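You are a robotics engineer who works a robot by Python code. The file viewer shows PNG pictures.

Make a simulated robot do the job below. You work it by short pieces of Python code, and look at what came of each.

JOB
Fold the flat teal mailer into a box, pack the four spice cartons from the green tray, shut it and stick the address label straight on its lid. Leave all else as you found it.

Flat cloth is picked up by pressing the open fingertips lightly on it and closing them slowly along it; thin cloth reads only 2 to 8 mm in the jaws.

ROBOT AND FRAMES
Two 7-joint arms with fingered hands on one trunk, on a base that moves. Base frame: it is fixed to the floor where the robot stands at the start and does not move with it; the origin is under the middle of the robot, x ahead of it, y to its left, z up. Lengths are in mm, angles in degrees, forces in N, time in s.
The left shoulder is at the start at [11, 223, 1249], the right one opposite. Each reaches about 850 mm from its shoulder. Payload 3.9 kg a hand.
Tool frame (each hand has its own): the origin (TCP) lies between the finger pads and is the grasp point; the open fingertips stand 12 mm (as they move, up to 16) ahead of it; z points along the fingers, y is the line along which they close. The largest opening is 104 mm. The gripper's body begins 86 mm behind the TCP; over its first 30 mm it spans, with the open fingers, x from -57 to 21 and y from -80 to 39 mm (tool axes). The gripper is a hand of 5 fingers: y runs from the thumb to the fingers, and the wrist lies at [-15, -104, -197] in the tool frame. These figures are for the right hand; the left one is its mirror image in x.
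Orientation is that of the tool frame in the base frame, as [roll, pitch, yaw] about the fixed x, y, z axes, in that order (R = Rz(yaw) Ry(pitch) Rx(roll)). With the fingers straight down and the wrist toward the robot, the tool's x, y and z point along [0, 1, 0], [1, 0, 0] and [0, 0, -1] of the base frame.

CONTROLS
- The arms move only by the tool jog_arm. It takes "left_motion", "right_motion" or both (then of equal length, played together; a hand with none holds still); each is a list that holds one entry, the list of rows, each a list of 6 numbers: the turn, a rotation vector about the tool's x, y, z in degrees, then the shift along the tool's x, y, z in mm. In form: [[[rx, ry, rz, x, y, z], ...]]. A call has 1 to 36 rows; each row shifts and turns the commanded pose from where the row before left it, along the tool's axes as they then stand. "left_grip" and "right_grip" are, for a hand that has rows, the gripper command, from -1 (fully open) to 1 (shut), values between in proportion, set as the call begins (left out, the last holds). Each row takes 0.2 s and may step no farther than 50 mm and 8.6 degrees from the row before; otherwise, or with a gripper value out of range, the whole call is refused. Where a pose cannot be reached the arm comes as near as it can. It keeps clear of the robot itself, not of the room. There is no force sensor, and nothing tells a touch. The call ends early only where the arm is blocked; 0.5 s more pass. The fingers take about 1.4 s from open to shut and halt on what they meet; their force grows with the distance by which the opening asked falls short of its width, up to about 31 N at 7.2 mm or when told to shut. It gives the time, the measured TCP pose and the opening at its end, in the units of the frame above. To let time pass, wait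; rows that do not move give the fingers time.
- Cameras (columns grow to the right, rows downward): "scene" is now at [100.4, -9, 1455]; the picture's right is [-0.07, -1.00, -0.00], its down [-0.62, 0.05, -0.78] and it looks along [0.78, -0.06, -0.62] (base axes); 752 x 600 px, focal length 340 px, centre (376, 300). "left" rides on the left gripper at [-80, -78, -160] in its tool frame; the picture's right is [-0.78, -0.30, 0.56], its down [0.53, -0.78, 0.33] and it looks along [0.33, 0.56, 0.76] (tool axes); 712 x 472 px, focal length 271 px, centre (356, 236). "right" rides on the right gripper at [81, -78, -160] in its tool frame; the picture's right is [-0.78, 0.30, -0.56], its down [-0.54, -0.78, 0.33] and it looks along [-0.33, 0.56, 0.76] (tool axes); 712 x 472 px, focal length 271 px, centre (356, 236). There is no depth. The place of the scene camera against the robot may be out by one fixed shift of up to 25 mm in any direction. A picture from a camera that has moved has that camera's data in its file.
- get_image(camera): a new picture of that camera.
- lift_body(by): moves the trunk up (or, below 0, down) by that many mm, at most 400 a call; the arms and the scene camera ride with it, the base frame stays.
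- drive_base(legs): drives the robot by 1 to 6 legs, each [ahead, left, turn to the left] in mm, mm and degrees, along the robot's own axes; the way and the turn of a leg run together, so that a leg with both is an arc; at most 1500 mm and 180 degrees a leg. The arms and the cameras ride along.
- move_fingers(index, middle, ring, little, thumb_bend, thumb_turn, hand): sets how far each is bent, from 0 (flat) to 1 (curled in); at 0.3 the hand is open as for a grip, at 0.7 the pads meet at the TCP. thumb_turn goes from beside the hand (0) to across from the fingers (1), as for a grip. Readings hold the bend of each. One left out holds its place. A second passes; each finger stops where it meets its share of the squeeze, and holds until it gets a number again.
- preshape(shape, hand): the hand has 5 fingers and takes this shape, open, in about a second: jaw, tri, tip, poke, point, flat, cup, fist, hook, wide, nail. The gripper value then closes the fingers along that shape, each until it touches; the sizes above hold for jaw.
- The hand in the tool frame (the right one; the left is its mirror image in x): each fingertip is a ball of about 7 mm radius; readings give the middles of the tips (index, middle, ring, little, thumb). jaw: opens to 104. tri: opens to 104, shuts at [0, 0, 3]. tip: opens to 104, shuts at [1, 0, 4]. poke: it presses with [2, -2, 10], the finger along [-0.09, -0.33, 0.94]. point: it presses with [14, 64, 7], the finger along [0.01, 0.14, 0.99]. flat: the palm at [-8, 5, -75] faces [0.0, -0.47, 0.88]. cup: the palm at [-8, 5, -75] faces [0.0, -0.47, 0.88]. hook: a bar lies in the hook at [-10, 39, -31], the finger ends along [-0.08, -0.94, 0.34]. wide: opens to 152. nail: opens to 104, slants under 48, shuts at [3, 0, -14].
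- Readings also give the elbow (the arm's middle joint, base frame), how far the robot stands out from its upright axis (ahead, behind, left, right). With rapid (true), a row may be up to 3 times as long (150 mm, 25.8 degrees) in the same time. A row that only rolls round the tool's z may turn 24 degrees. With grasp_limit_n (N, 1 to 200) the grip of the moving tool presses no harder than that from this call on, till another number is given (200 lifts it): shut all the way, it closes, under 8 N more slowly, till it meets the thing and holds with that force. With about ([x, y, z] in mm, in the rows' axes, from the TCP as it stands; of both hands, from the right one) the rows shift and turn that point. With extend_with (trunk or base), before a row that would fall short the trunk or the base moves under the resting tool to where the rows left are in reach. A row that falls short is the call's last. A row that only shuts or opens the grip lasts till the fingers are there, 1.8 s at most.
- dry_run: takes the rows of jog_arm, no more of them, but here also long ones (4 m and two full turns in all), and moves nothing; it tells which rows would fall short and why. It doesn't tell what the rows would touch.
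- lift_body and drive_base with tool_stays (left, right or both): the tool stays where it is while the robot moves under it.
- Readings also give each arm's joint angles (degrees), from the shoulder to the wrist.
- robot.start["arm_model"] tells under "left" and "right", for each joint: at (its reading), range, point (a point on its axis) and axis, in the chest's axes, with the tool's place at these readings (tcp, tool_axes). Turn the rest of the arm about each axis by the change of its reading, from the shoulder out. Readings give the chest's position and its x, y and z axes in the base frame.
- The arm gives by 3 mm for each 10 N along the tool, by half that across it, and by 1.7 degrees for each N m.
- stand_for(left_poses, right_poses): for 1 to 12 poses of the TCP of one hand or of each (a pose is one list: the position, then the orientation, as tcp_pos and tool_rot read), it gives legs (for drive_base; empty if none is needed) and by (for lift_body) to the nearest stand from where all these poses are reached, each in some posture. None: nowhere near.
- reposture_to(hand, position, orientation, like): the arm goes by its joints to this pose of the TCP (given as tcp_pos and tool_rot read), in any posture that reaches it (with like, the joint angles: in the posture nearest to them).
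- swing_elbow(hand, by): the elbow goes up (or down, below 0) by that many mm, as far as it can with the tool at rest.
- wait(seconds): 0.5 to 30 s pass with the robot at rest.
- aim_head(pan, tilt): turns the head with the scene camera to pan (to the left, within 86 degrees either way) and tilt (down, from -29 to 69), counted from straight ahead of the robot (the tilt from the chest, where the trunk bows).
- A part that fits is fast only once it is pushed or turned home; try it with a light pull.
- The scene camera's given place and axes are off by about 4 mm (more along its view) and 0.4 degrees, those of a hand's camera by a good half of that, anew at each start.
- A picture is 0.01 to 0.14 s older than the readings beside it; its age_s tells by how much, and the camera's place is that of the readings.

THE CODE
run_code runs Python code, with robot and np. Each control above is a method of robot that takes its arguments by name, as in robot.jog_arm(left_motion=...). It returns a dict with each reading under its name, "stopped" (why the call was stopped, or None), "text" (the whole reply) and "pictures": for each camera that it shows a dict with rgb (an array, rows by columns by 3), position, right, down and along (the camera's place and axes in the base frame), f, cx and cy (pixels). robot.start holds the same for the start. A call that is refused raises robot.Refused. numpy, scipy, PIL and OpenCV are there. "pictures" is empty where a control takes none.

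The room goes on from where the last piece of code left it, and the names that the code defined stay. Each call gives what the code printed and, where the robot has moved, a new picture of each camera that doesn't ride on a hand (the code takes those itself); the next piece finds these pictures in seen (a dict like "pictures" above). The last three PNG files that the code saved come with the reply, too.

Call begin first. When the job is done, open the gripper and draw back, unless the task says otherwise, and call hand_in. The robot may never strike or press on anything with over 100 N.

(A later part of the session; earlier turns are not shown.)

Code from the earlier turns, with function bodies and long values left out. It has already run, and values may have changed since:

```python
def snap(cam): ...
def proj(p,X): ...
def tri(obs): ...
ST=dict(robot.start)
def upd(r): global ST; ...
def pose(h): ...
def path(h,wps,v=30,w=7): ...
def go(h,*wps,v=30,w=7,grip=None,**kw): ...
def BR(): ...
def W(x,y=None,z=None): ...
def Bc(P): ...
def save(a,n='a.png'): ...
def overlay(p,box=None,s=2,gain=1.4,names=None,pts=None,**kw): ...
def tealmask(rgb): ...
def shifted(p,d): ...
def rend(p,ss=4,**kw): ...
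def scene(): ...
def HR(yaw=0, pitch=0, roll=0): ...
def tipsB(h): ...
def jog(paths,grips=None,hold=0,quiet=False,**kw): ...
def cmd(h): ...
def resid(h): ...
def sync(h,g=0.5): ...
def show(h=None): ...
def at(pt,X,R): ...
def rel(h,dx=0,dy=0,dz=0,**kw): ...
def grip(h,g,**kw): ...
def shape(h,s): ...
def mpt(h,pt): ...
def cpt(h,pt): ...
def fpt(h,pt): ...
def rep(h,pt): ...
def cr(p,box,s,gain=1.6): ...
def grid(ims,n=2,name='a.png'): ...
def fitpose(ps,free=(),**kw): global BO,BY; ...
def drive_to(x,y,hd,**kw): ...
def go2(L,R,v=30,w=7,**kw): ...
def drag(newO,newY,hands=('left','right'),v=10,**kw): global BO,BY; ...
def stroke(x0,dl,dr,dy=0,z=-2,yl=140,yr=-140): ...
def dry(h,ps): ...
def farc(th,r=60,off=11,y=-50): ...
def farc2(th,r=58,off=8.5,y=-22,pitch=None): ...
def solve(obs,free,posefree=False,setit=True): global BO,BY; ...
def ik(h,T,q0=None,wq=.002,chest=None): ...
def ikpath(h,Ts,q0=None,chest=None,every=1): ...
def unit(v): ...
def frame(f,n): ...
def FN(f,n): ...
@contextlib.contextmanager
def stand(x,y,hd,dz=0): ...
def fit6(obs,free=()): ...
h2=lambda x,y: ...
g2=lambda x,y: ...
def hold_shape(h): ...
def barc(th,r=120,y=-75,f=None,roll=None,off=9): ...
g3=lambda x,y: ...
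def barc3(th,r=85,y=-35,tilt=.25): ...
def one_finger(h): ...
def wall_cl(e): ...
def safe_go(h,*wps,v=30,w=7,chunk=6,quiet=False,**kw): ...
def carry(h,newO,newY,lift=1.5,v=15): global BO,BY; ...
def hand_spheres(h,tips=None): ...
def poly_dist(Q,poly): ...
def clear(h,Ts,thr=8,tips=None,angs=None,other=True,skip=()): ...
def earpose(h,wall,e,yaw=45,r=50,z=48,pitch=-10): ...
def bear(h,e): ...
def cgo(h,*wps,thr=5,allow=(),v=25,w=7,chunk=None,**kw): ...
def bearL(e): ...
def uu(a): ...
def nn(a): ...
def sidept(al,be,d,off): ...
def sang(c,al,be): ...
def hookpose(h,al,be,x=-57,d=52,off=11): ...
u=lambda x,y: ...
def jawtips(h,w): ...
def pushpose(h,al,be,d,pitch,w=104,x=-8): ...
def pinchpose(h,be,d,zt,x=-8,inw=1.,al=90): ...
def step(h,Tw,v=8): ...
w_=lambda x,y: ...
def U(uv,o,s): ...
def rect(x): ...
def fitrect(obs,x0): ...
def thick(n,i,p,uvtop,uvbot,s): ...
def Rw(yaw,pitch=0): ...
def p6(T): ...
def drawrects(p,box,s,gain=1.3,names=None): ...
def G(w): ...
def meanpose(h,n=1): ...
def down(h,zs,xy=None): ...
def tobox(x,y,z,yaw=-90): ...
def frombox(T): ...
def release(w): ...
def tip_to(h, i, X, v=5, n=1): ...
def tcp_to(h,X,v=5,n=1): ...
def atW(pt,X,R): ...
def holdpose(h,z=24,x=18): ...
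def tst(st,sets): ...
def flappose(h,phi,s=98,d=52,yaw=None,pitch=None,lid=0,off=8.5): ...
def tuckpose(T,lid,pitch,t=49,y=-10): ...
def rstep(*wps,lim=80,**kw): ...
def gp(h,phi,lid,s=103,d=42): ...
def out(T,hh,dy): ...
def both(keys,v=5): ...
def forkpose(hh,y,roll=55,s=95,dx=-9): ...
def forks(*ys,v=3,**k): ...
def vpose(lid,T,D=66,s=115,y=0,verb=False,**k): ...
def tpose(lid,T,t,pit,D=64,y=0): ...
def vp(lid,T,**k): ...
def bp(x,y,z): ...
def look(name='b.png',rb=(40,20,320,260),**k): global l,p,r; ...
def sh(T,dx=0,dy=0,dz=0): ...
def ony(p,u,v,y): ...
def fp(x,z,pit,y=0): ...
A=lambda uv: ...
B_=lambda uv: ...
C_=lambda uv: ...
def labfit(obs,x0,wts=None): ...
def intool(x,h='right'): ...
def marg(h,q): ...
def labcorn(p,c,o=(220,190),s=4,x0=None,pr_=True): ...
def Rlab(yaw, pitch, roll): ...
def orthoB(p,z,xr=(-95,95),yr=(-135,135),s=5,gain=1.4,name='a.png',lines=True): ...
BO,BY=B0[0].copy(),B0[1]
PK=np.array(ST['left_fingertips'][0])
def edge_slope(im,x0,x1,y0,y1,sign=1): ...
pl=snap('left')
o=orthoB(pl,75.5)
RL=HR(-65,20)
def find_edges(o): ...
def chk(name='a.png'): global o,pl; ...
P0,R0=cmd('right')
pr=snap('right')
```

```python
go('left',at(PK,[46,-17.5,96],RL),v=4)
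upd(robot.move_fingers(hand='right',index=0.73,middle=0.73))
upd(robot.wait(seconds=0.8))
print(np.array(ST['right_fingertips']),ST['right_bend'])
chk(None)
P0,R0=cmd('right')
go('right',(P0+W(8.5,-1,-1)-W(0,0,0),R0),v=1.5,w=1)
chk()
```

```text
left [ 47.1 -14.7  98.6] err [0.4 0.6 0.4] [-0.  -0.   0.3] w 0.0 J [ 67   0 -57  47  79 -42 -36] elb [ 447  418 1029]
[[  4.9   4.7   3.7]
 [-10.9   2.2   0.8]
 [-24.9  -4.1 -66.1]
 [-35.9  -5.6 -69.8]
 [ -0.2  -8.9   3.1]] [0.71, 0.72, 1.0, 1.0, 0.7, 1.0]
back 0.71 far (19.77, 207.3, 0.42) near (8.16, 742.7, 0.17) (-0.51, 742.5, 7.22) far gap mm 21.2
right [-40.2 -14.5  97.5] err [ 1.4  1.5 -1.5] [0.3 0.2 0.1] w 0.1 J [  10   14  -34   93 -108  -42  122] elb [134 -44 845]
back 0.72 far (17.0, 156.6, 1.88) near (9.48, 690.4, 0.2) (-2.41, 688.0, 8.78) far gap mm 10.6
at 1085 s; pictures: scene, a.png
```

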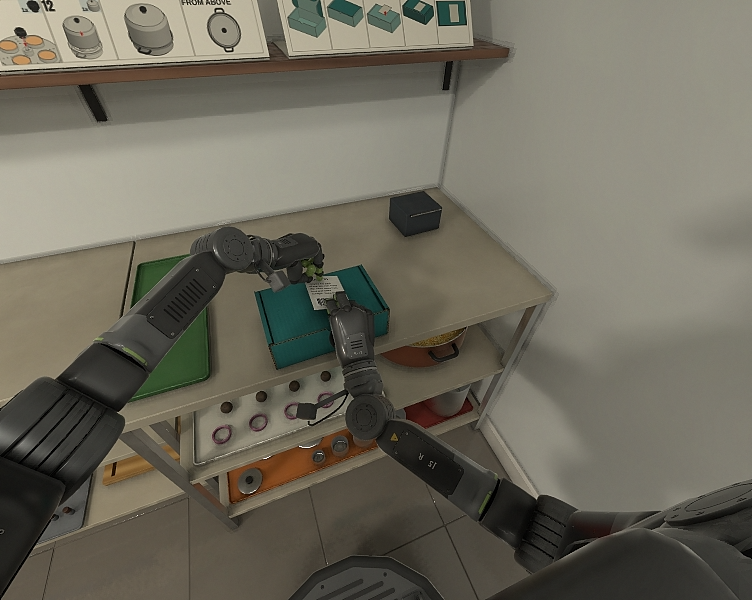

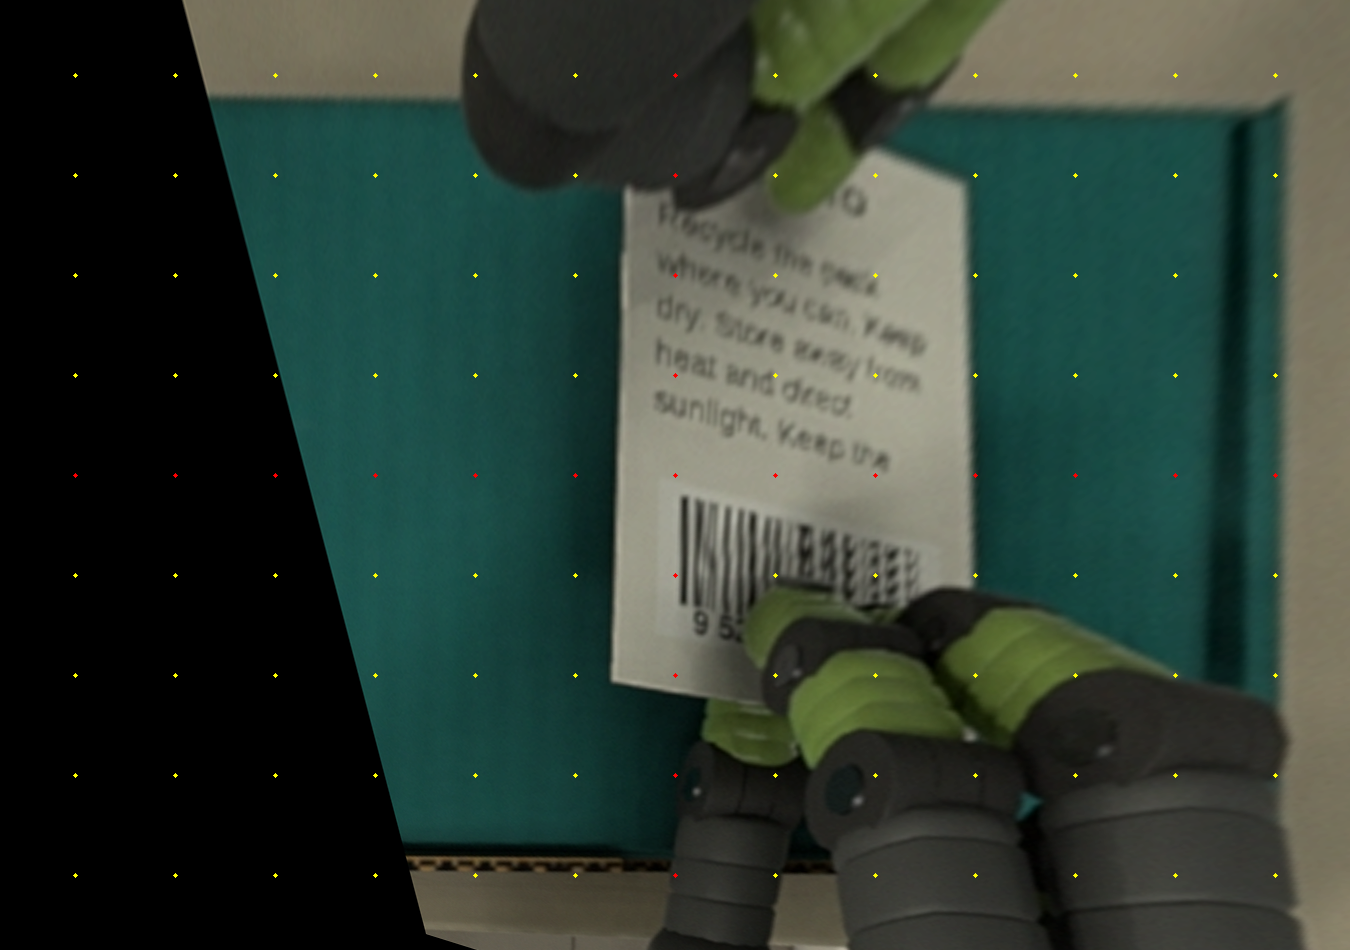

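```python
pr=snap('right'); b=cr(pr,(200,200,430,360),4,gain=2.0)
upd(robot.move_fingers(hand='right',index=0.64,middle=0.64))
upd(robot.wait(seconds=0.8))
print(np.array(ST['right_fingertips']),ST['right_bend'])
chk()
pr=snap('right'); grid([b,cr(pr,(200,200,430,360),4,gain=2.0)],2,'b.png')
```

```text
[[  6.   15.    3.8]
 [-10.8  15.5   4. ]
 [-24.9  -4.1 -66.1]
 [-35.9  -5.6 -69.8]
 [ -0.4 -11.2   2.8]] [0.64, 0.64, 1.0, 1.0, 0.69, 1.0]
back 0.72 far (3.52, 177.0, 0.42) near (3.79, 696.2, 0.04) (2.26, 700.6, 3.29) far gap mm 14.8
at 1087 s; pictures: scene, a.png, b.png
```

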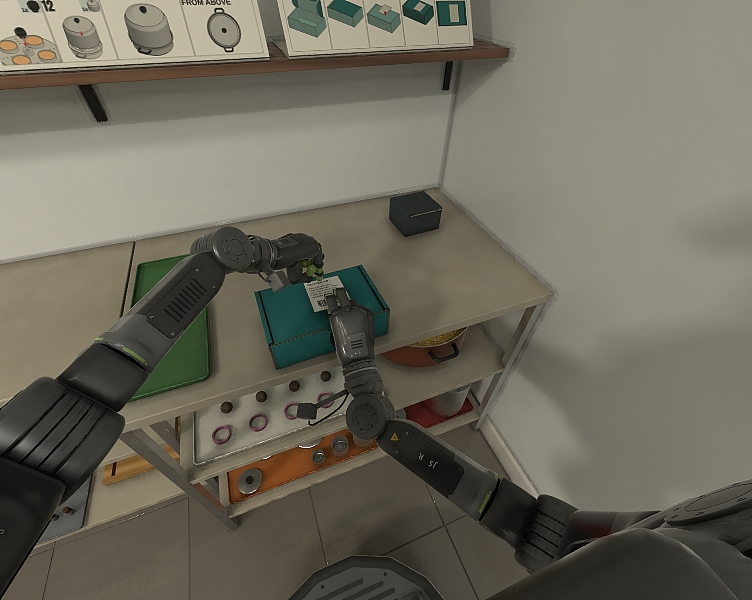

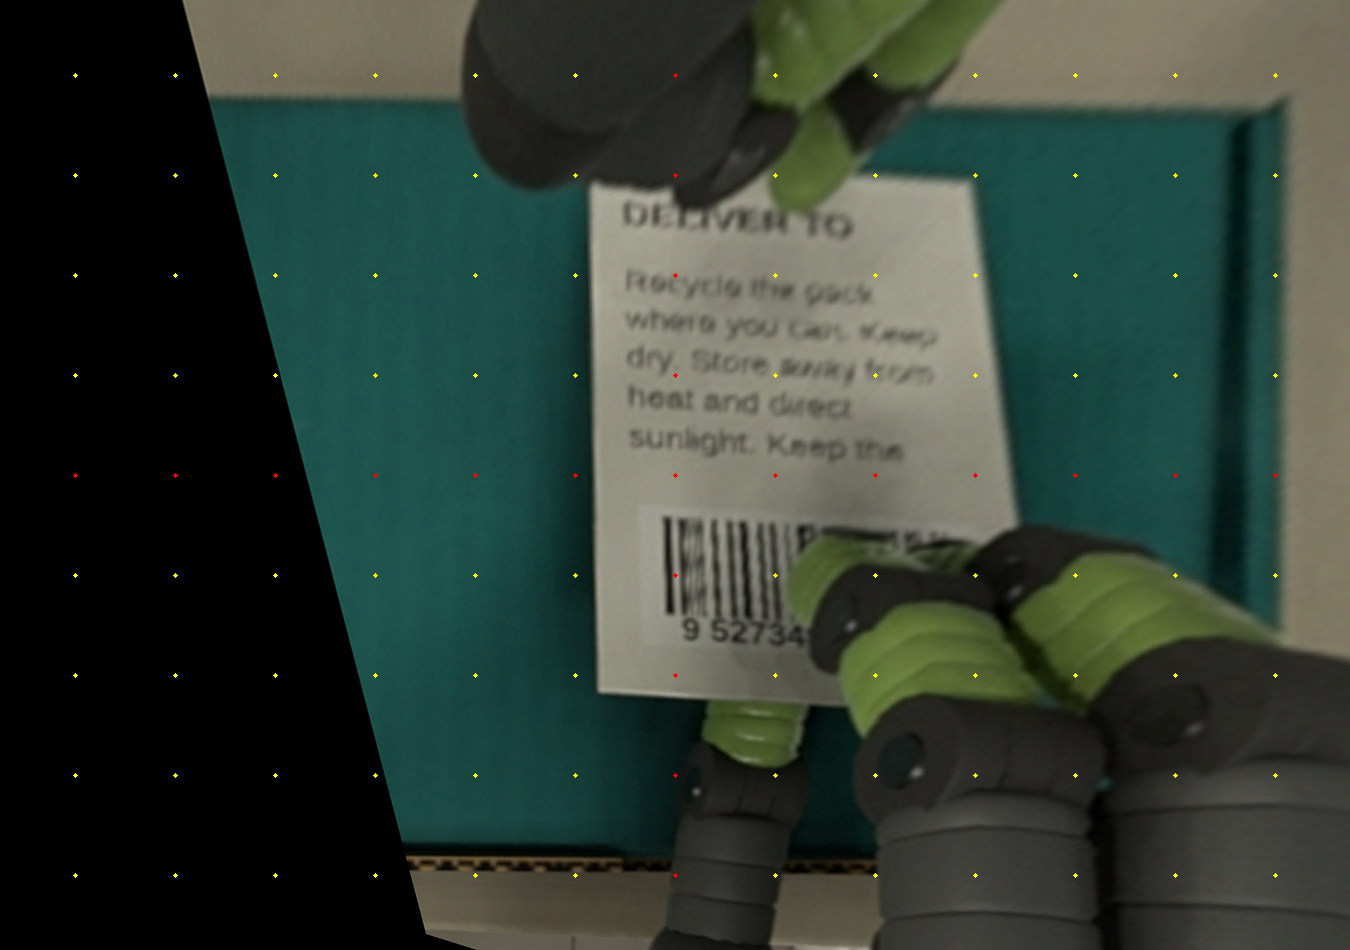

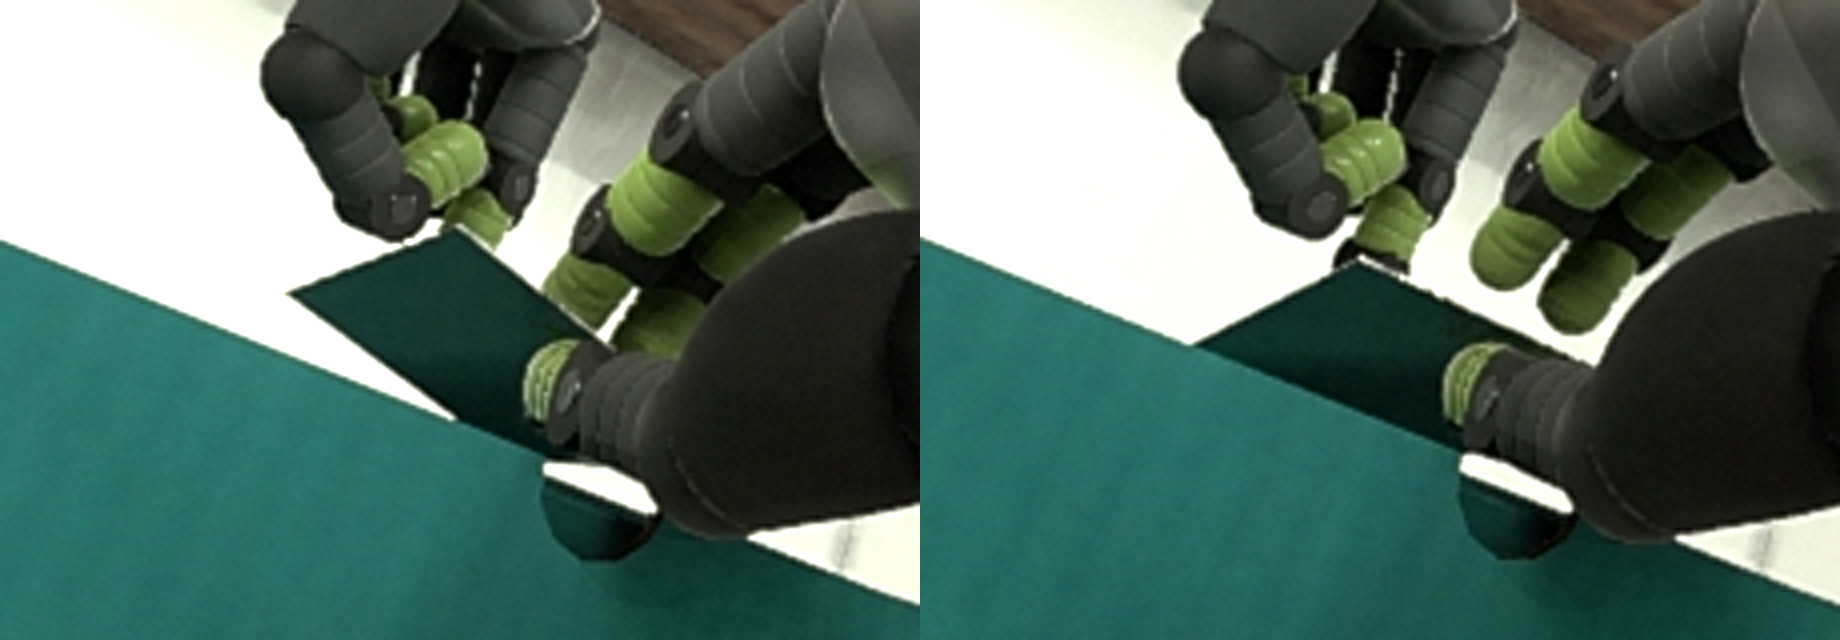

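```python
P0,R0=cmd('right')
go('right',(P0+W(0,-4.8,1.5)-W(0,0,0),R0),v=1.2,w=1)
print(tipsB('right')[4])
chk()
```

```text
right [-41.9 -19.3  98.9] err [-0.3  1.4 -1.6] [0.3 0.2 0.1] w 10.4 J [  10   15  -34   94 -108  -42  122] elb [136 -47 845]
[-41.9 -18.5  87.4]
back 0.72 far (1.23, 176.2, 0.4) near (1.81, 701.2, 0.14) (1.06, 702.8, 0.72) far gap mm 14.6
at 1089 s; pictures: scene, a.png
```

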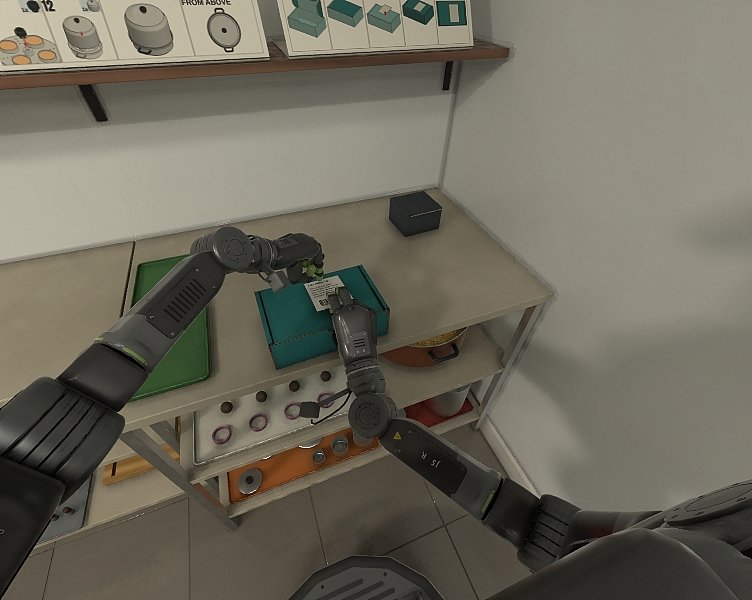

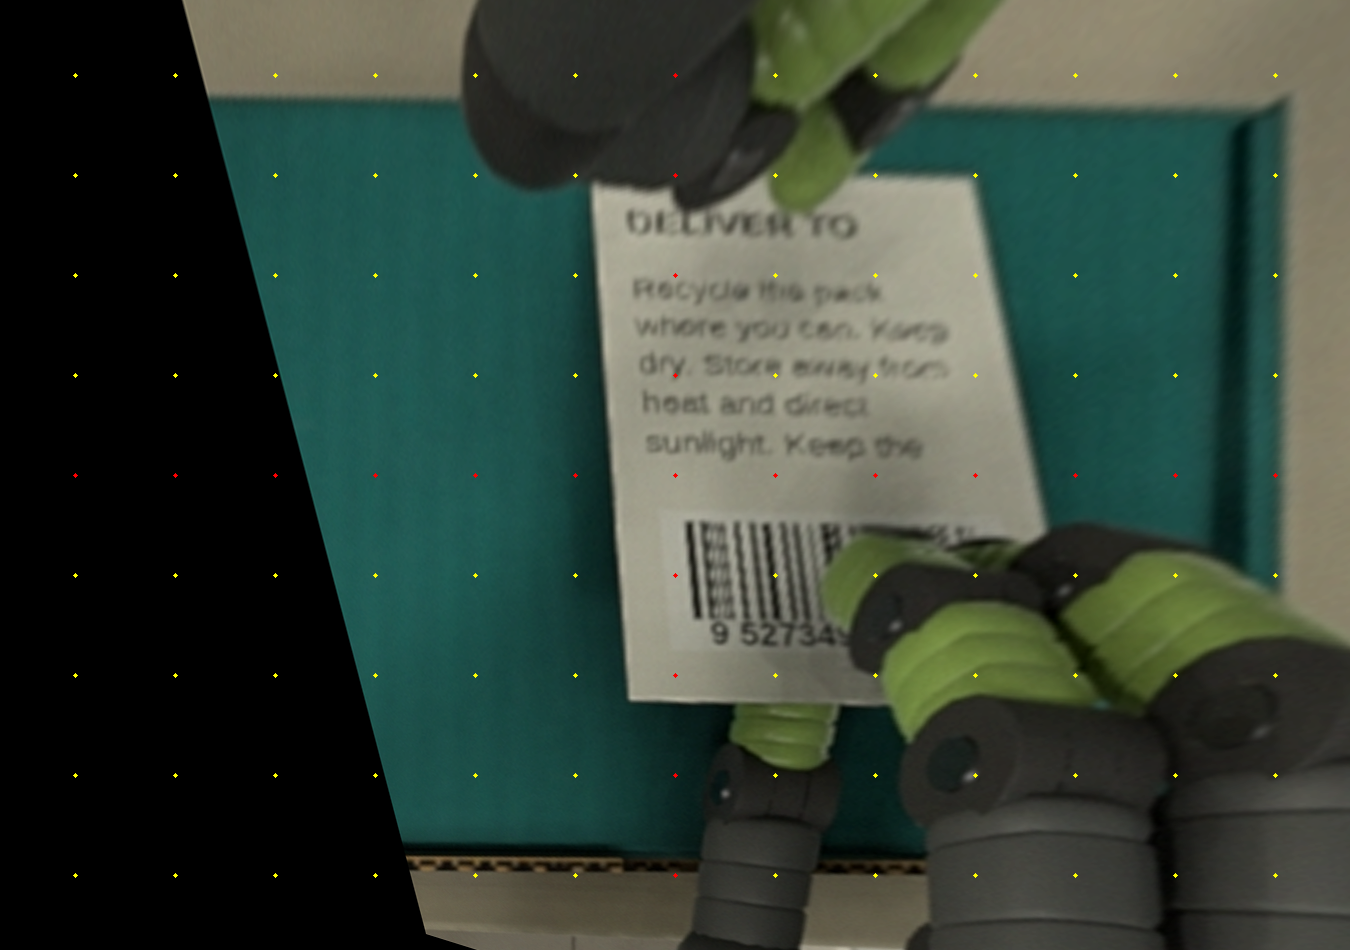

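```python
go('left',at(PK,[48.5,-22.5,89],RL),v=3)
go('left',at(PK,[48.5,-22.5,81.5],RL),v=1.5)
print(tipsB('left')[0],np.array(ST['left_fingertips'][0]))
chk()
```

```text
left [ 51.8 -20.   89.8] err [ 2.5  0.4 -1.4] [-0.  -0.   0.3] w 0.0 J [ 67  -2 -56  43  80 -42 -39] elb [ 448  407 1030]
left [ 50.5 -20.4  86.3] err [ 1.3 -0.1  2.6] [-0.3 -0.1  0.4] w 0.0 J [ 68  -1 -60  42  83 -40 -40] elb [ 451  410 1033]
[ 49.3 -22.8  84. ] [-2.1  0.8  2.7]
back 0.53 far (-0.22, 177.2, 0.38) near (1.3, 704.7, 0.23) (1.19, 707.4, 3.16) far gap mm 15.0
at 1091 s; pictures: scene, a.png
```

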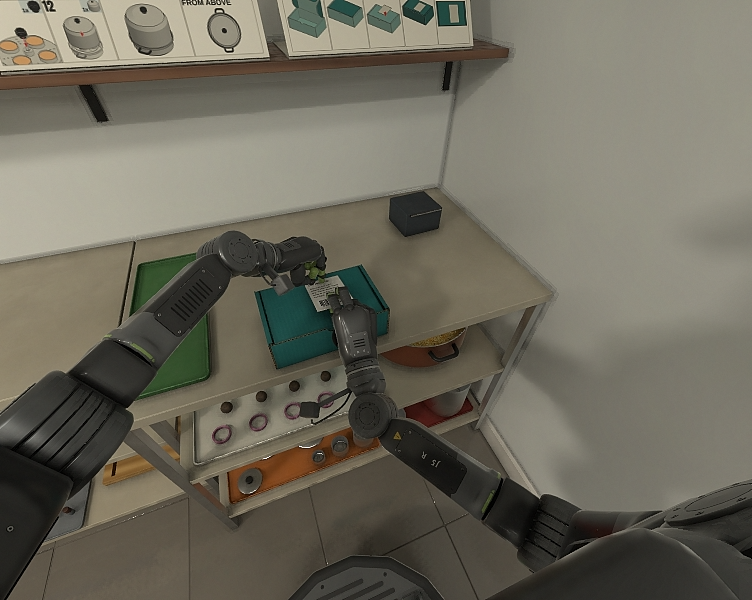

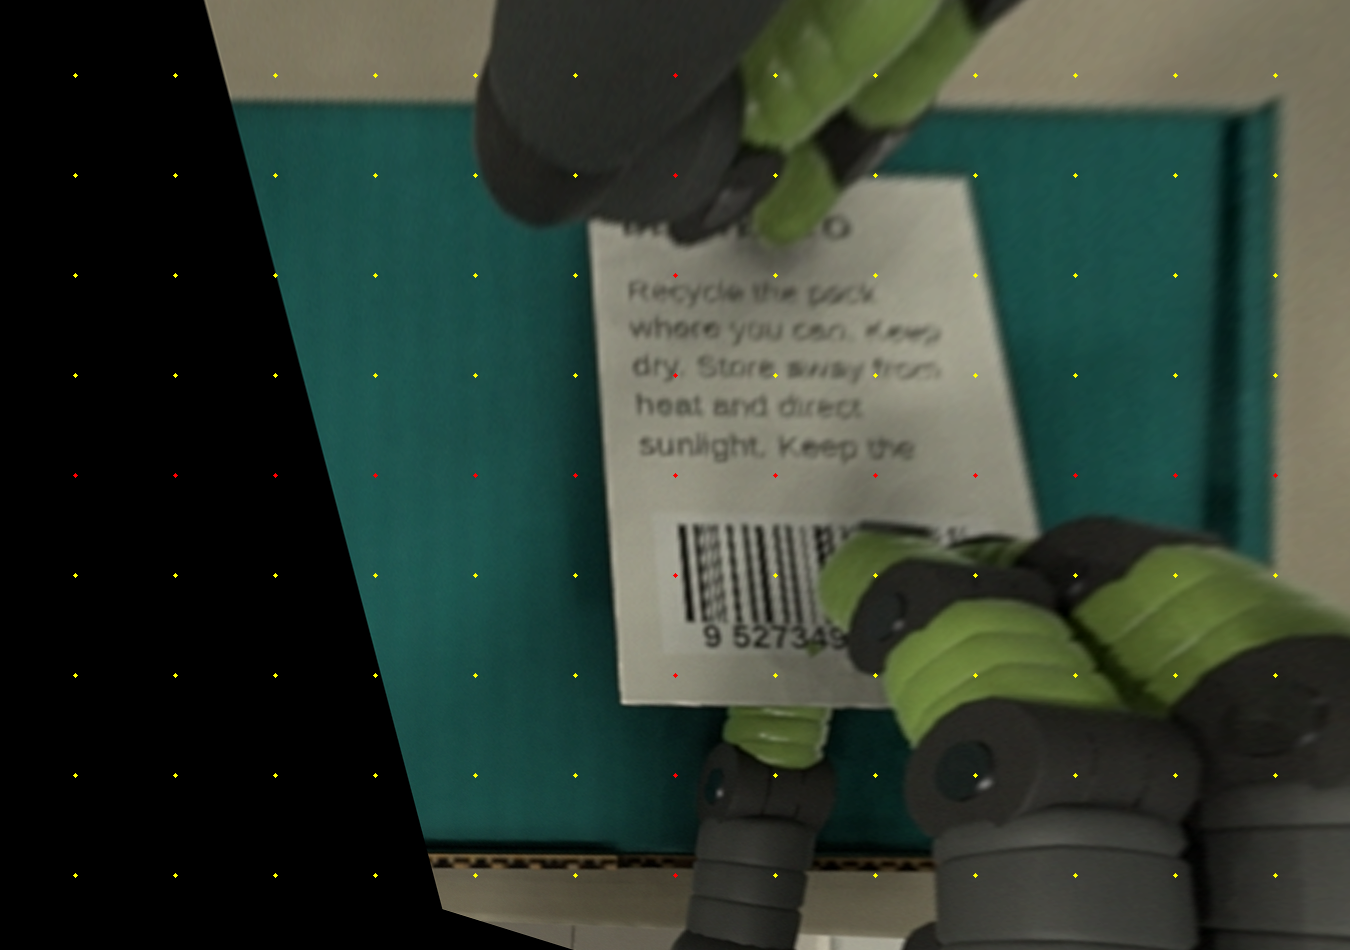

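```python
P0,R0=cmd('right')
PR=path('right',[(P0+W(-32,-1.0,1.5)-W(0,0,0),R0)],v=6.5,w=1)
Pl,Rl=cmd('left')
PL=[(Pl+np.array([0,0,-1.5*(i+1)/len(PR)]),Rl) for i in range(len(PR))]
jog({'right':PR,'left':PL})
print(tipsB('right')[4],tipsB('left')[0])
pl=snap('left'); o=orthoB(pl,75.5)
pr=snap('right'); save(cr(pr,(200,200,430,360),6,gain=2.0),'b.png')
```

```text
right [-73.5 -18.7 102.5] err [0.1 3.1 0.5] [0.1 0.1 0. ] w 10.4 J [   4   16  -33  100 -108  -42  120] elb [105 -48 842]
left [ 51.  -20.3  83.4] err [ 1.8 -0.   1.2] [-0.2 -0.1  0.1] w 0.0 J [ 68  -2 -60  42  84 -40 -40] elb [ 453  406 1033]
[-72.3 -17.6  92.9] [ 49.8 -22.8  81.1]
at 1092 s; pictures: scene, a.png, b.png
```

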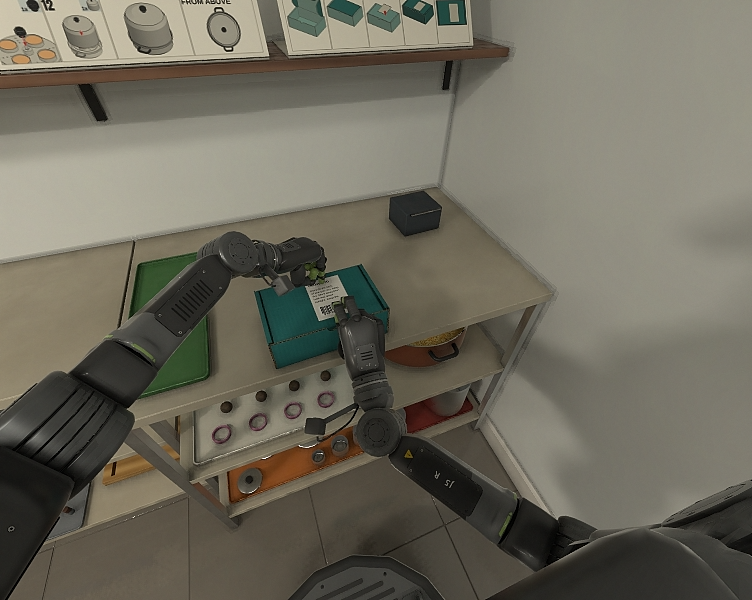

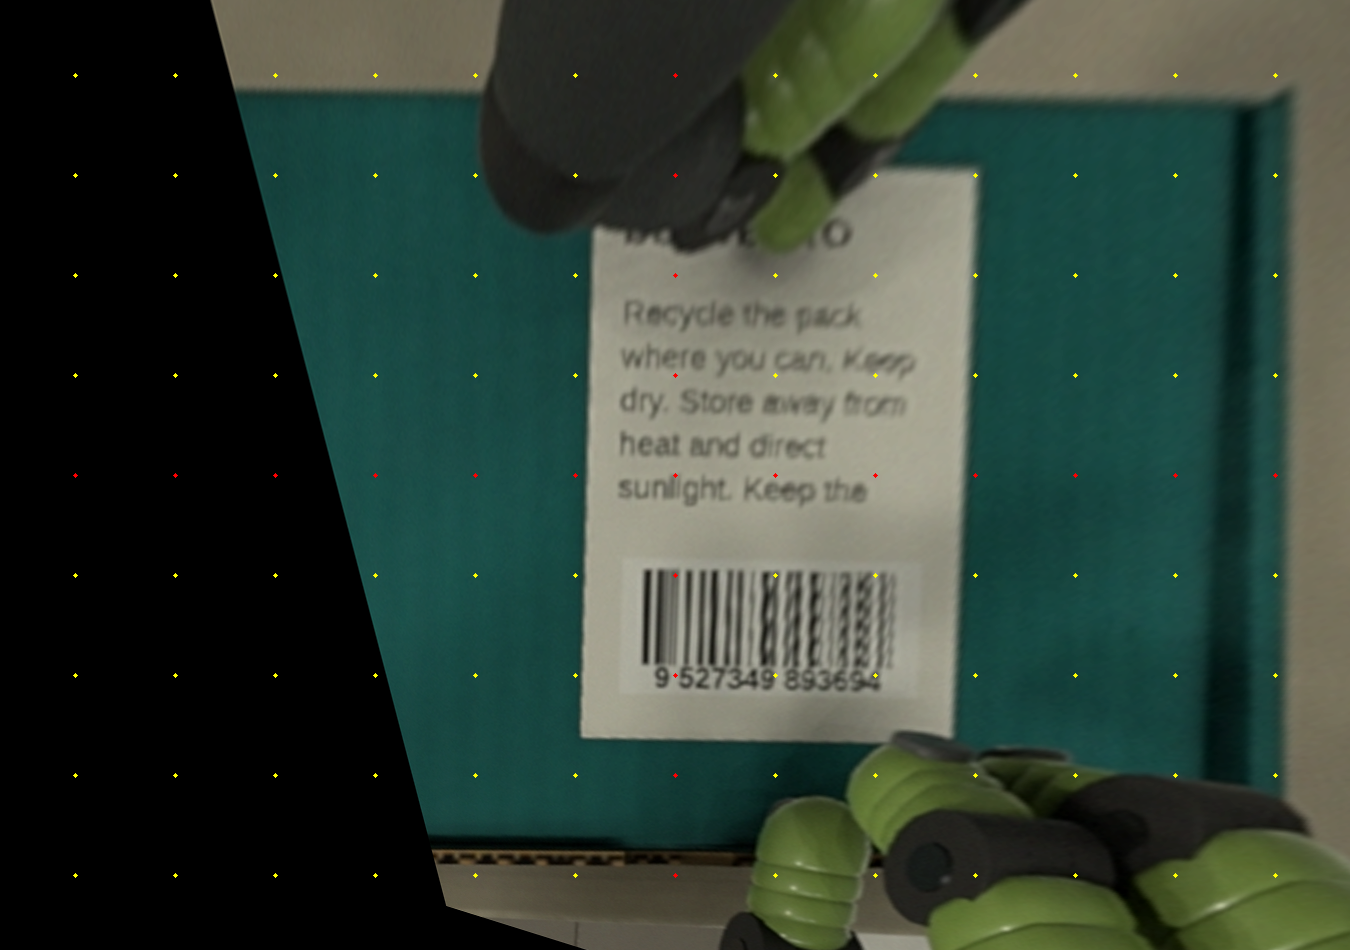

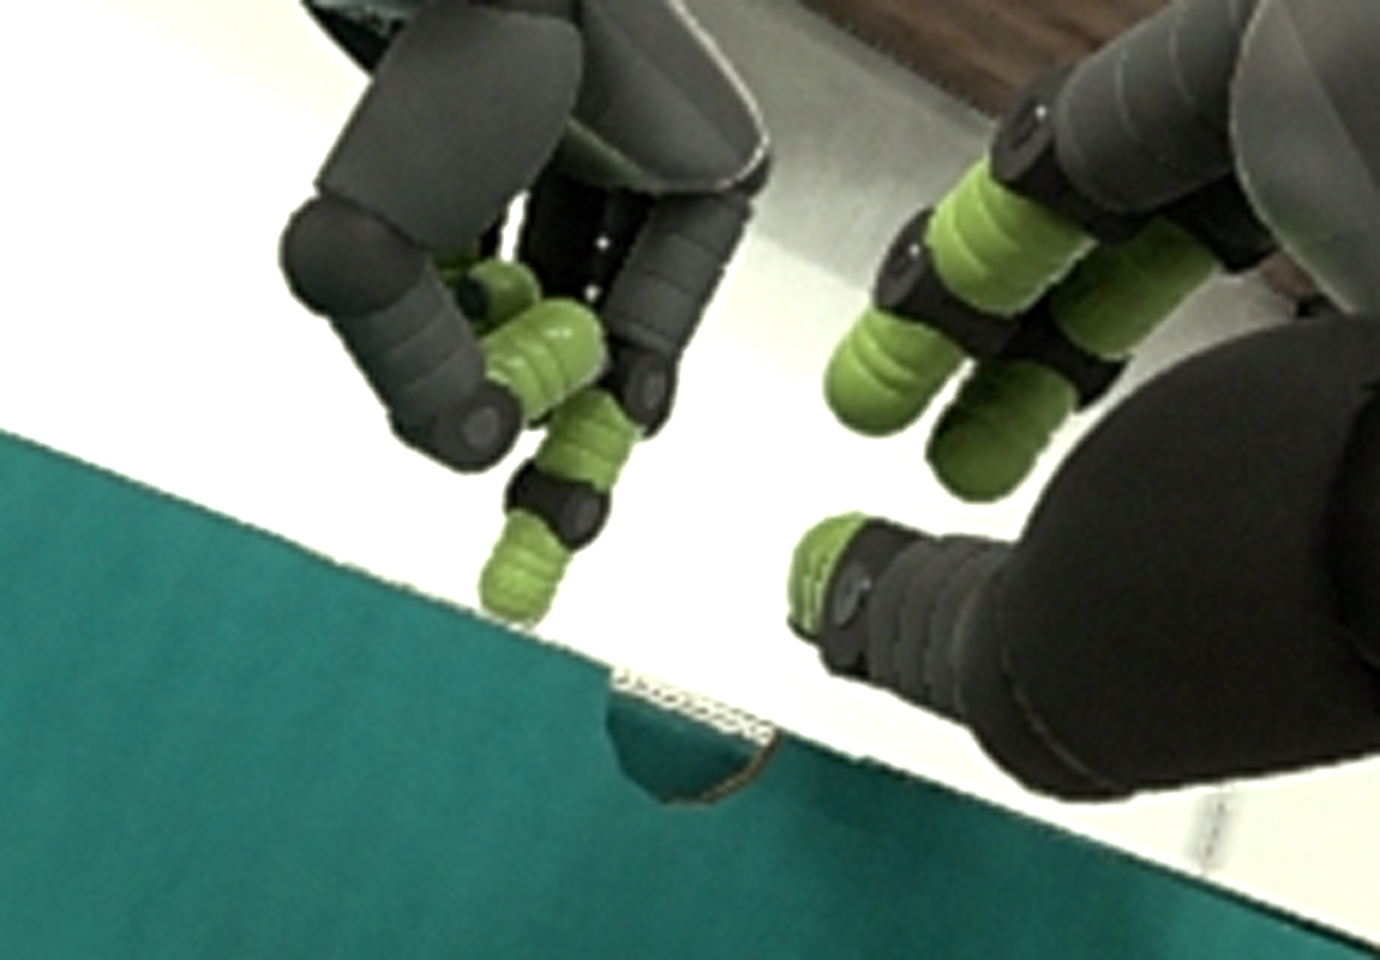

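```python
P0,R0=cmd('right')
go('right',(P0+W(-30,0,15)-W(0,0,0),R0),(P0+W(-70,-80,70)-W(0,0,0),Rlab(BY,70,0)),v=15,w=3)
def press(x,y,zs=(84,81,78.5),hold=0.6):
    go('left',at(PK,[x,y,92],RL),v=12,quiet=True)
    for z in zs:
        go('left',at(PK,[x,y,z],RL),v=2.5,quiet=True)
        print((x,y,z),'tip',tipsB('left')[0],'dz',round(Bc(pose('left')[0])[2]-Bc(cmd('left')[0])[2],1))
    upd(robot.wait(seconds=hold))
    go('left',at(PK,[x,y,92],RL),v=6,quiet=True)
go('left',at(PK,[48.5,-22.5,78.5],RL),v=1.5); upd(robot.wait(seconds=0.6))
go('left',at(PK,[48.5,-22.5,92],RL),v=5)
press(3,-22)
pl=snap('left'); o=orthoB(pl,75.5)
```

```text
right [-141.8 -101.1  171.4] err [ 1.8  0.7 -0.6] [-0.1 -0.   0.2] w 10.4 J [-11  32 -15 127 -78 -26  97] elb [  20 -121  878]
left [ 50.9 -20.4  83.3] err [ 1.7 -0.   2.6] [-0.2 -0.2  0.3] w 0.0 J [ 68  -1 -59  42  84 -40 -40] elb [ 451  408 1031]
left [ 50.1 -20.7  93.8] err [ 0.9 -0.4 -0.4] [-0.  -0.   0.3] w 0.0 J [ 68  -1 -60  44  82 -41 -37] elb [ 453  412 1033]
(3, -22, 84) tip [  3.3 -21.6  84.7] dz 0.8
(3, -22, 81) tip [  2.5 -21.1  79.6] dz -1.3
(3, -22, 78.5) tip [  3.5 -22.9  78.8] dz 0.6
at 1102 s; pictures: scene, a.png
```

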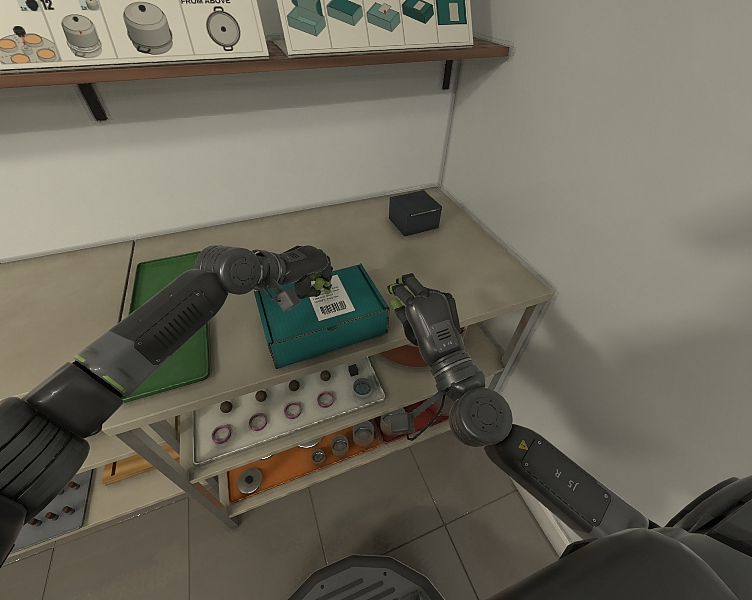

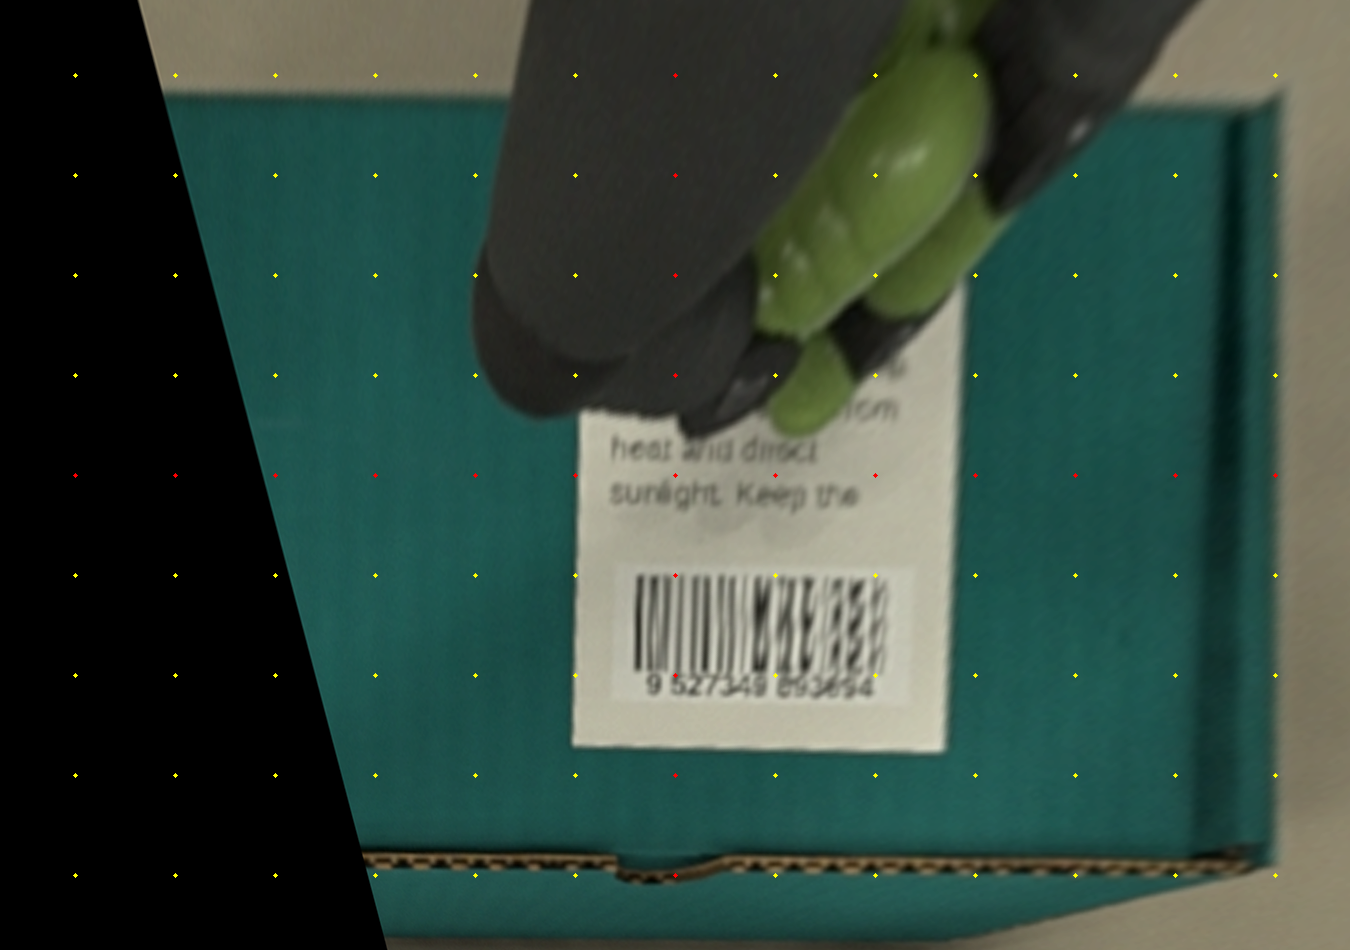

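```python
pl0=pl
go('left',at(PK,[45,30,150],RL),v=15)
pl=snap('left'); pr=snap('right'); ps=scene()
save(pl['rgb'],'l.png'); save(cr(pr,(0,150,450,472),3.5,gain=1.8),'r.png')
o=orthoB(pl,75.5)
```

```text
left [ 47.5  32.5 151.7] err [ 1.7  0.4 -0.5] [ 0.  -0.1  0.3] w 0.0 J [ 71  10 -60  59  82 -47 -28] elb [ 464  474 1049]
at 1104 s; pictures: scene, l.png, r.png, a.png
```

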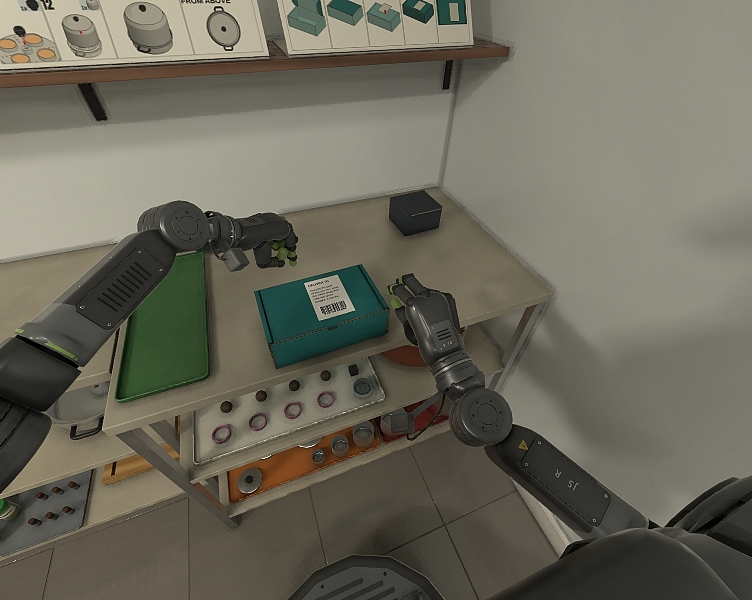

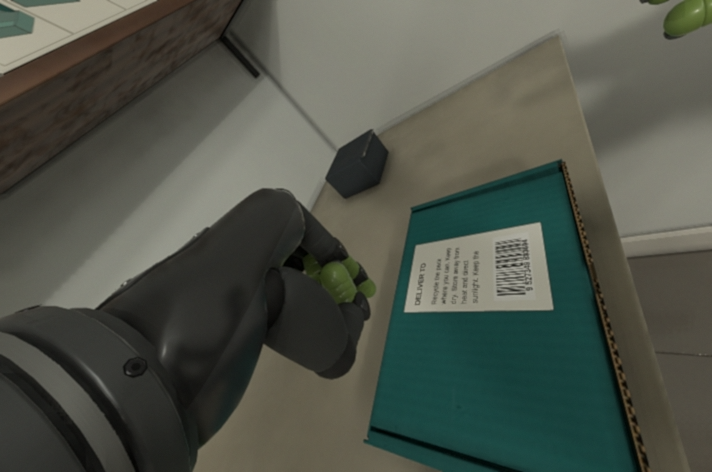

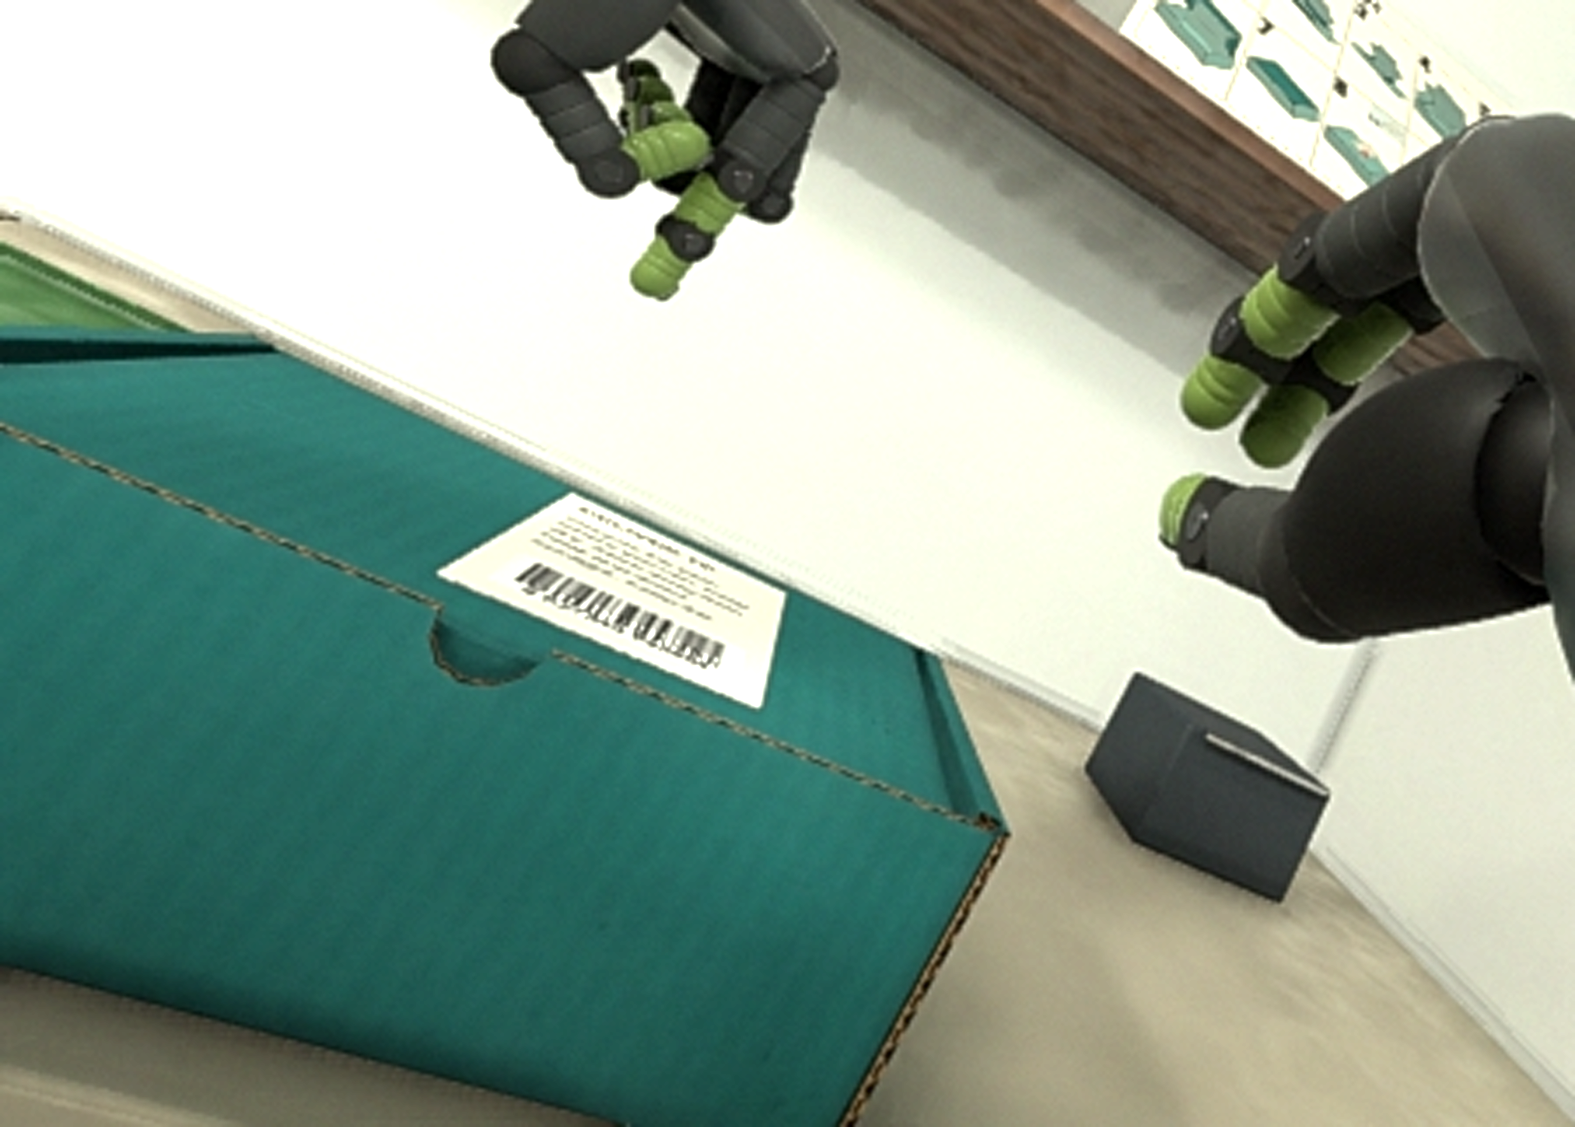

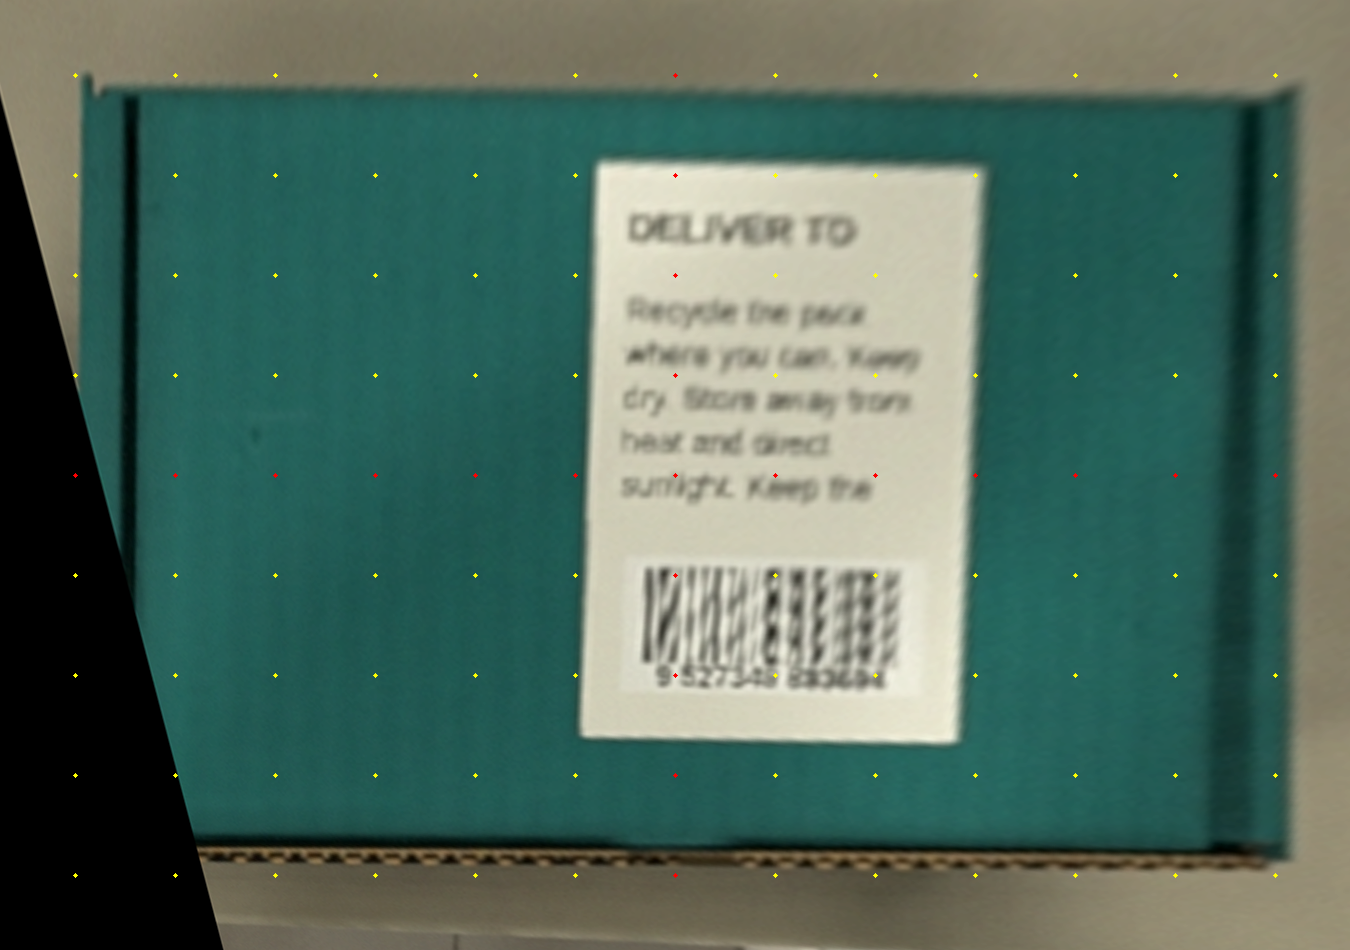

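```python
def o2uv(p,a,z=75.5): 
    return np.array(proj(p,W(95-(a[1])/5,135-(a[0])/5,z)))[:2]
oL={'fl':o2uv(pl,(597,161)),'fr':o2uv(pl,(989,167)),'nl':o2uv(pl,(580,737)),'nr':o2uv(pl,(960,744))}
oR={'fl':U((573,492),(0,150),3.5),'fr':U((786,595),(0,150),3.5),'nl':U((437,573),(0,150),3.5),'nr':U((761,709),(0,150),3.5)}
for k in oL:
    X=tri([(pl,*oL[k]),(pr,*oR[k])]); X=X[0] if isinstance(X,tuple) else X
    print(k,Bc(X))
for nm,a,b in [('wall FR',(1290,858),(1008,832)),('wall BR',(1298,90),(938,652)),('notchL',(618,858),(441,606)),('notchR',(735,860),(552,652))]:
    X=tri([(pl,*o2uv(pl,a)),(pr,*U(b,(0,150),3.5))]); X=X[0] if isinstance(X,tuple) else X
    print(nm,Bc(X))
```

```text
fl [62.4 14.9 77.2]
fr [ 60.7 -61.9  76.9]
nl [-51.8  16.8  73.9]
nr [-53.5 -59.1  74.3]
wall FR [ -76.7 -122.5   77.1]
wall BR [  76.  -123.9   77.5]
notchL [-76.2   9.6  75.8]
notchR [-76.8 -12.9  76.1]
at 1104 s; pictures: none, as the robot has not moved
```

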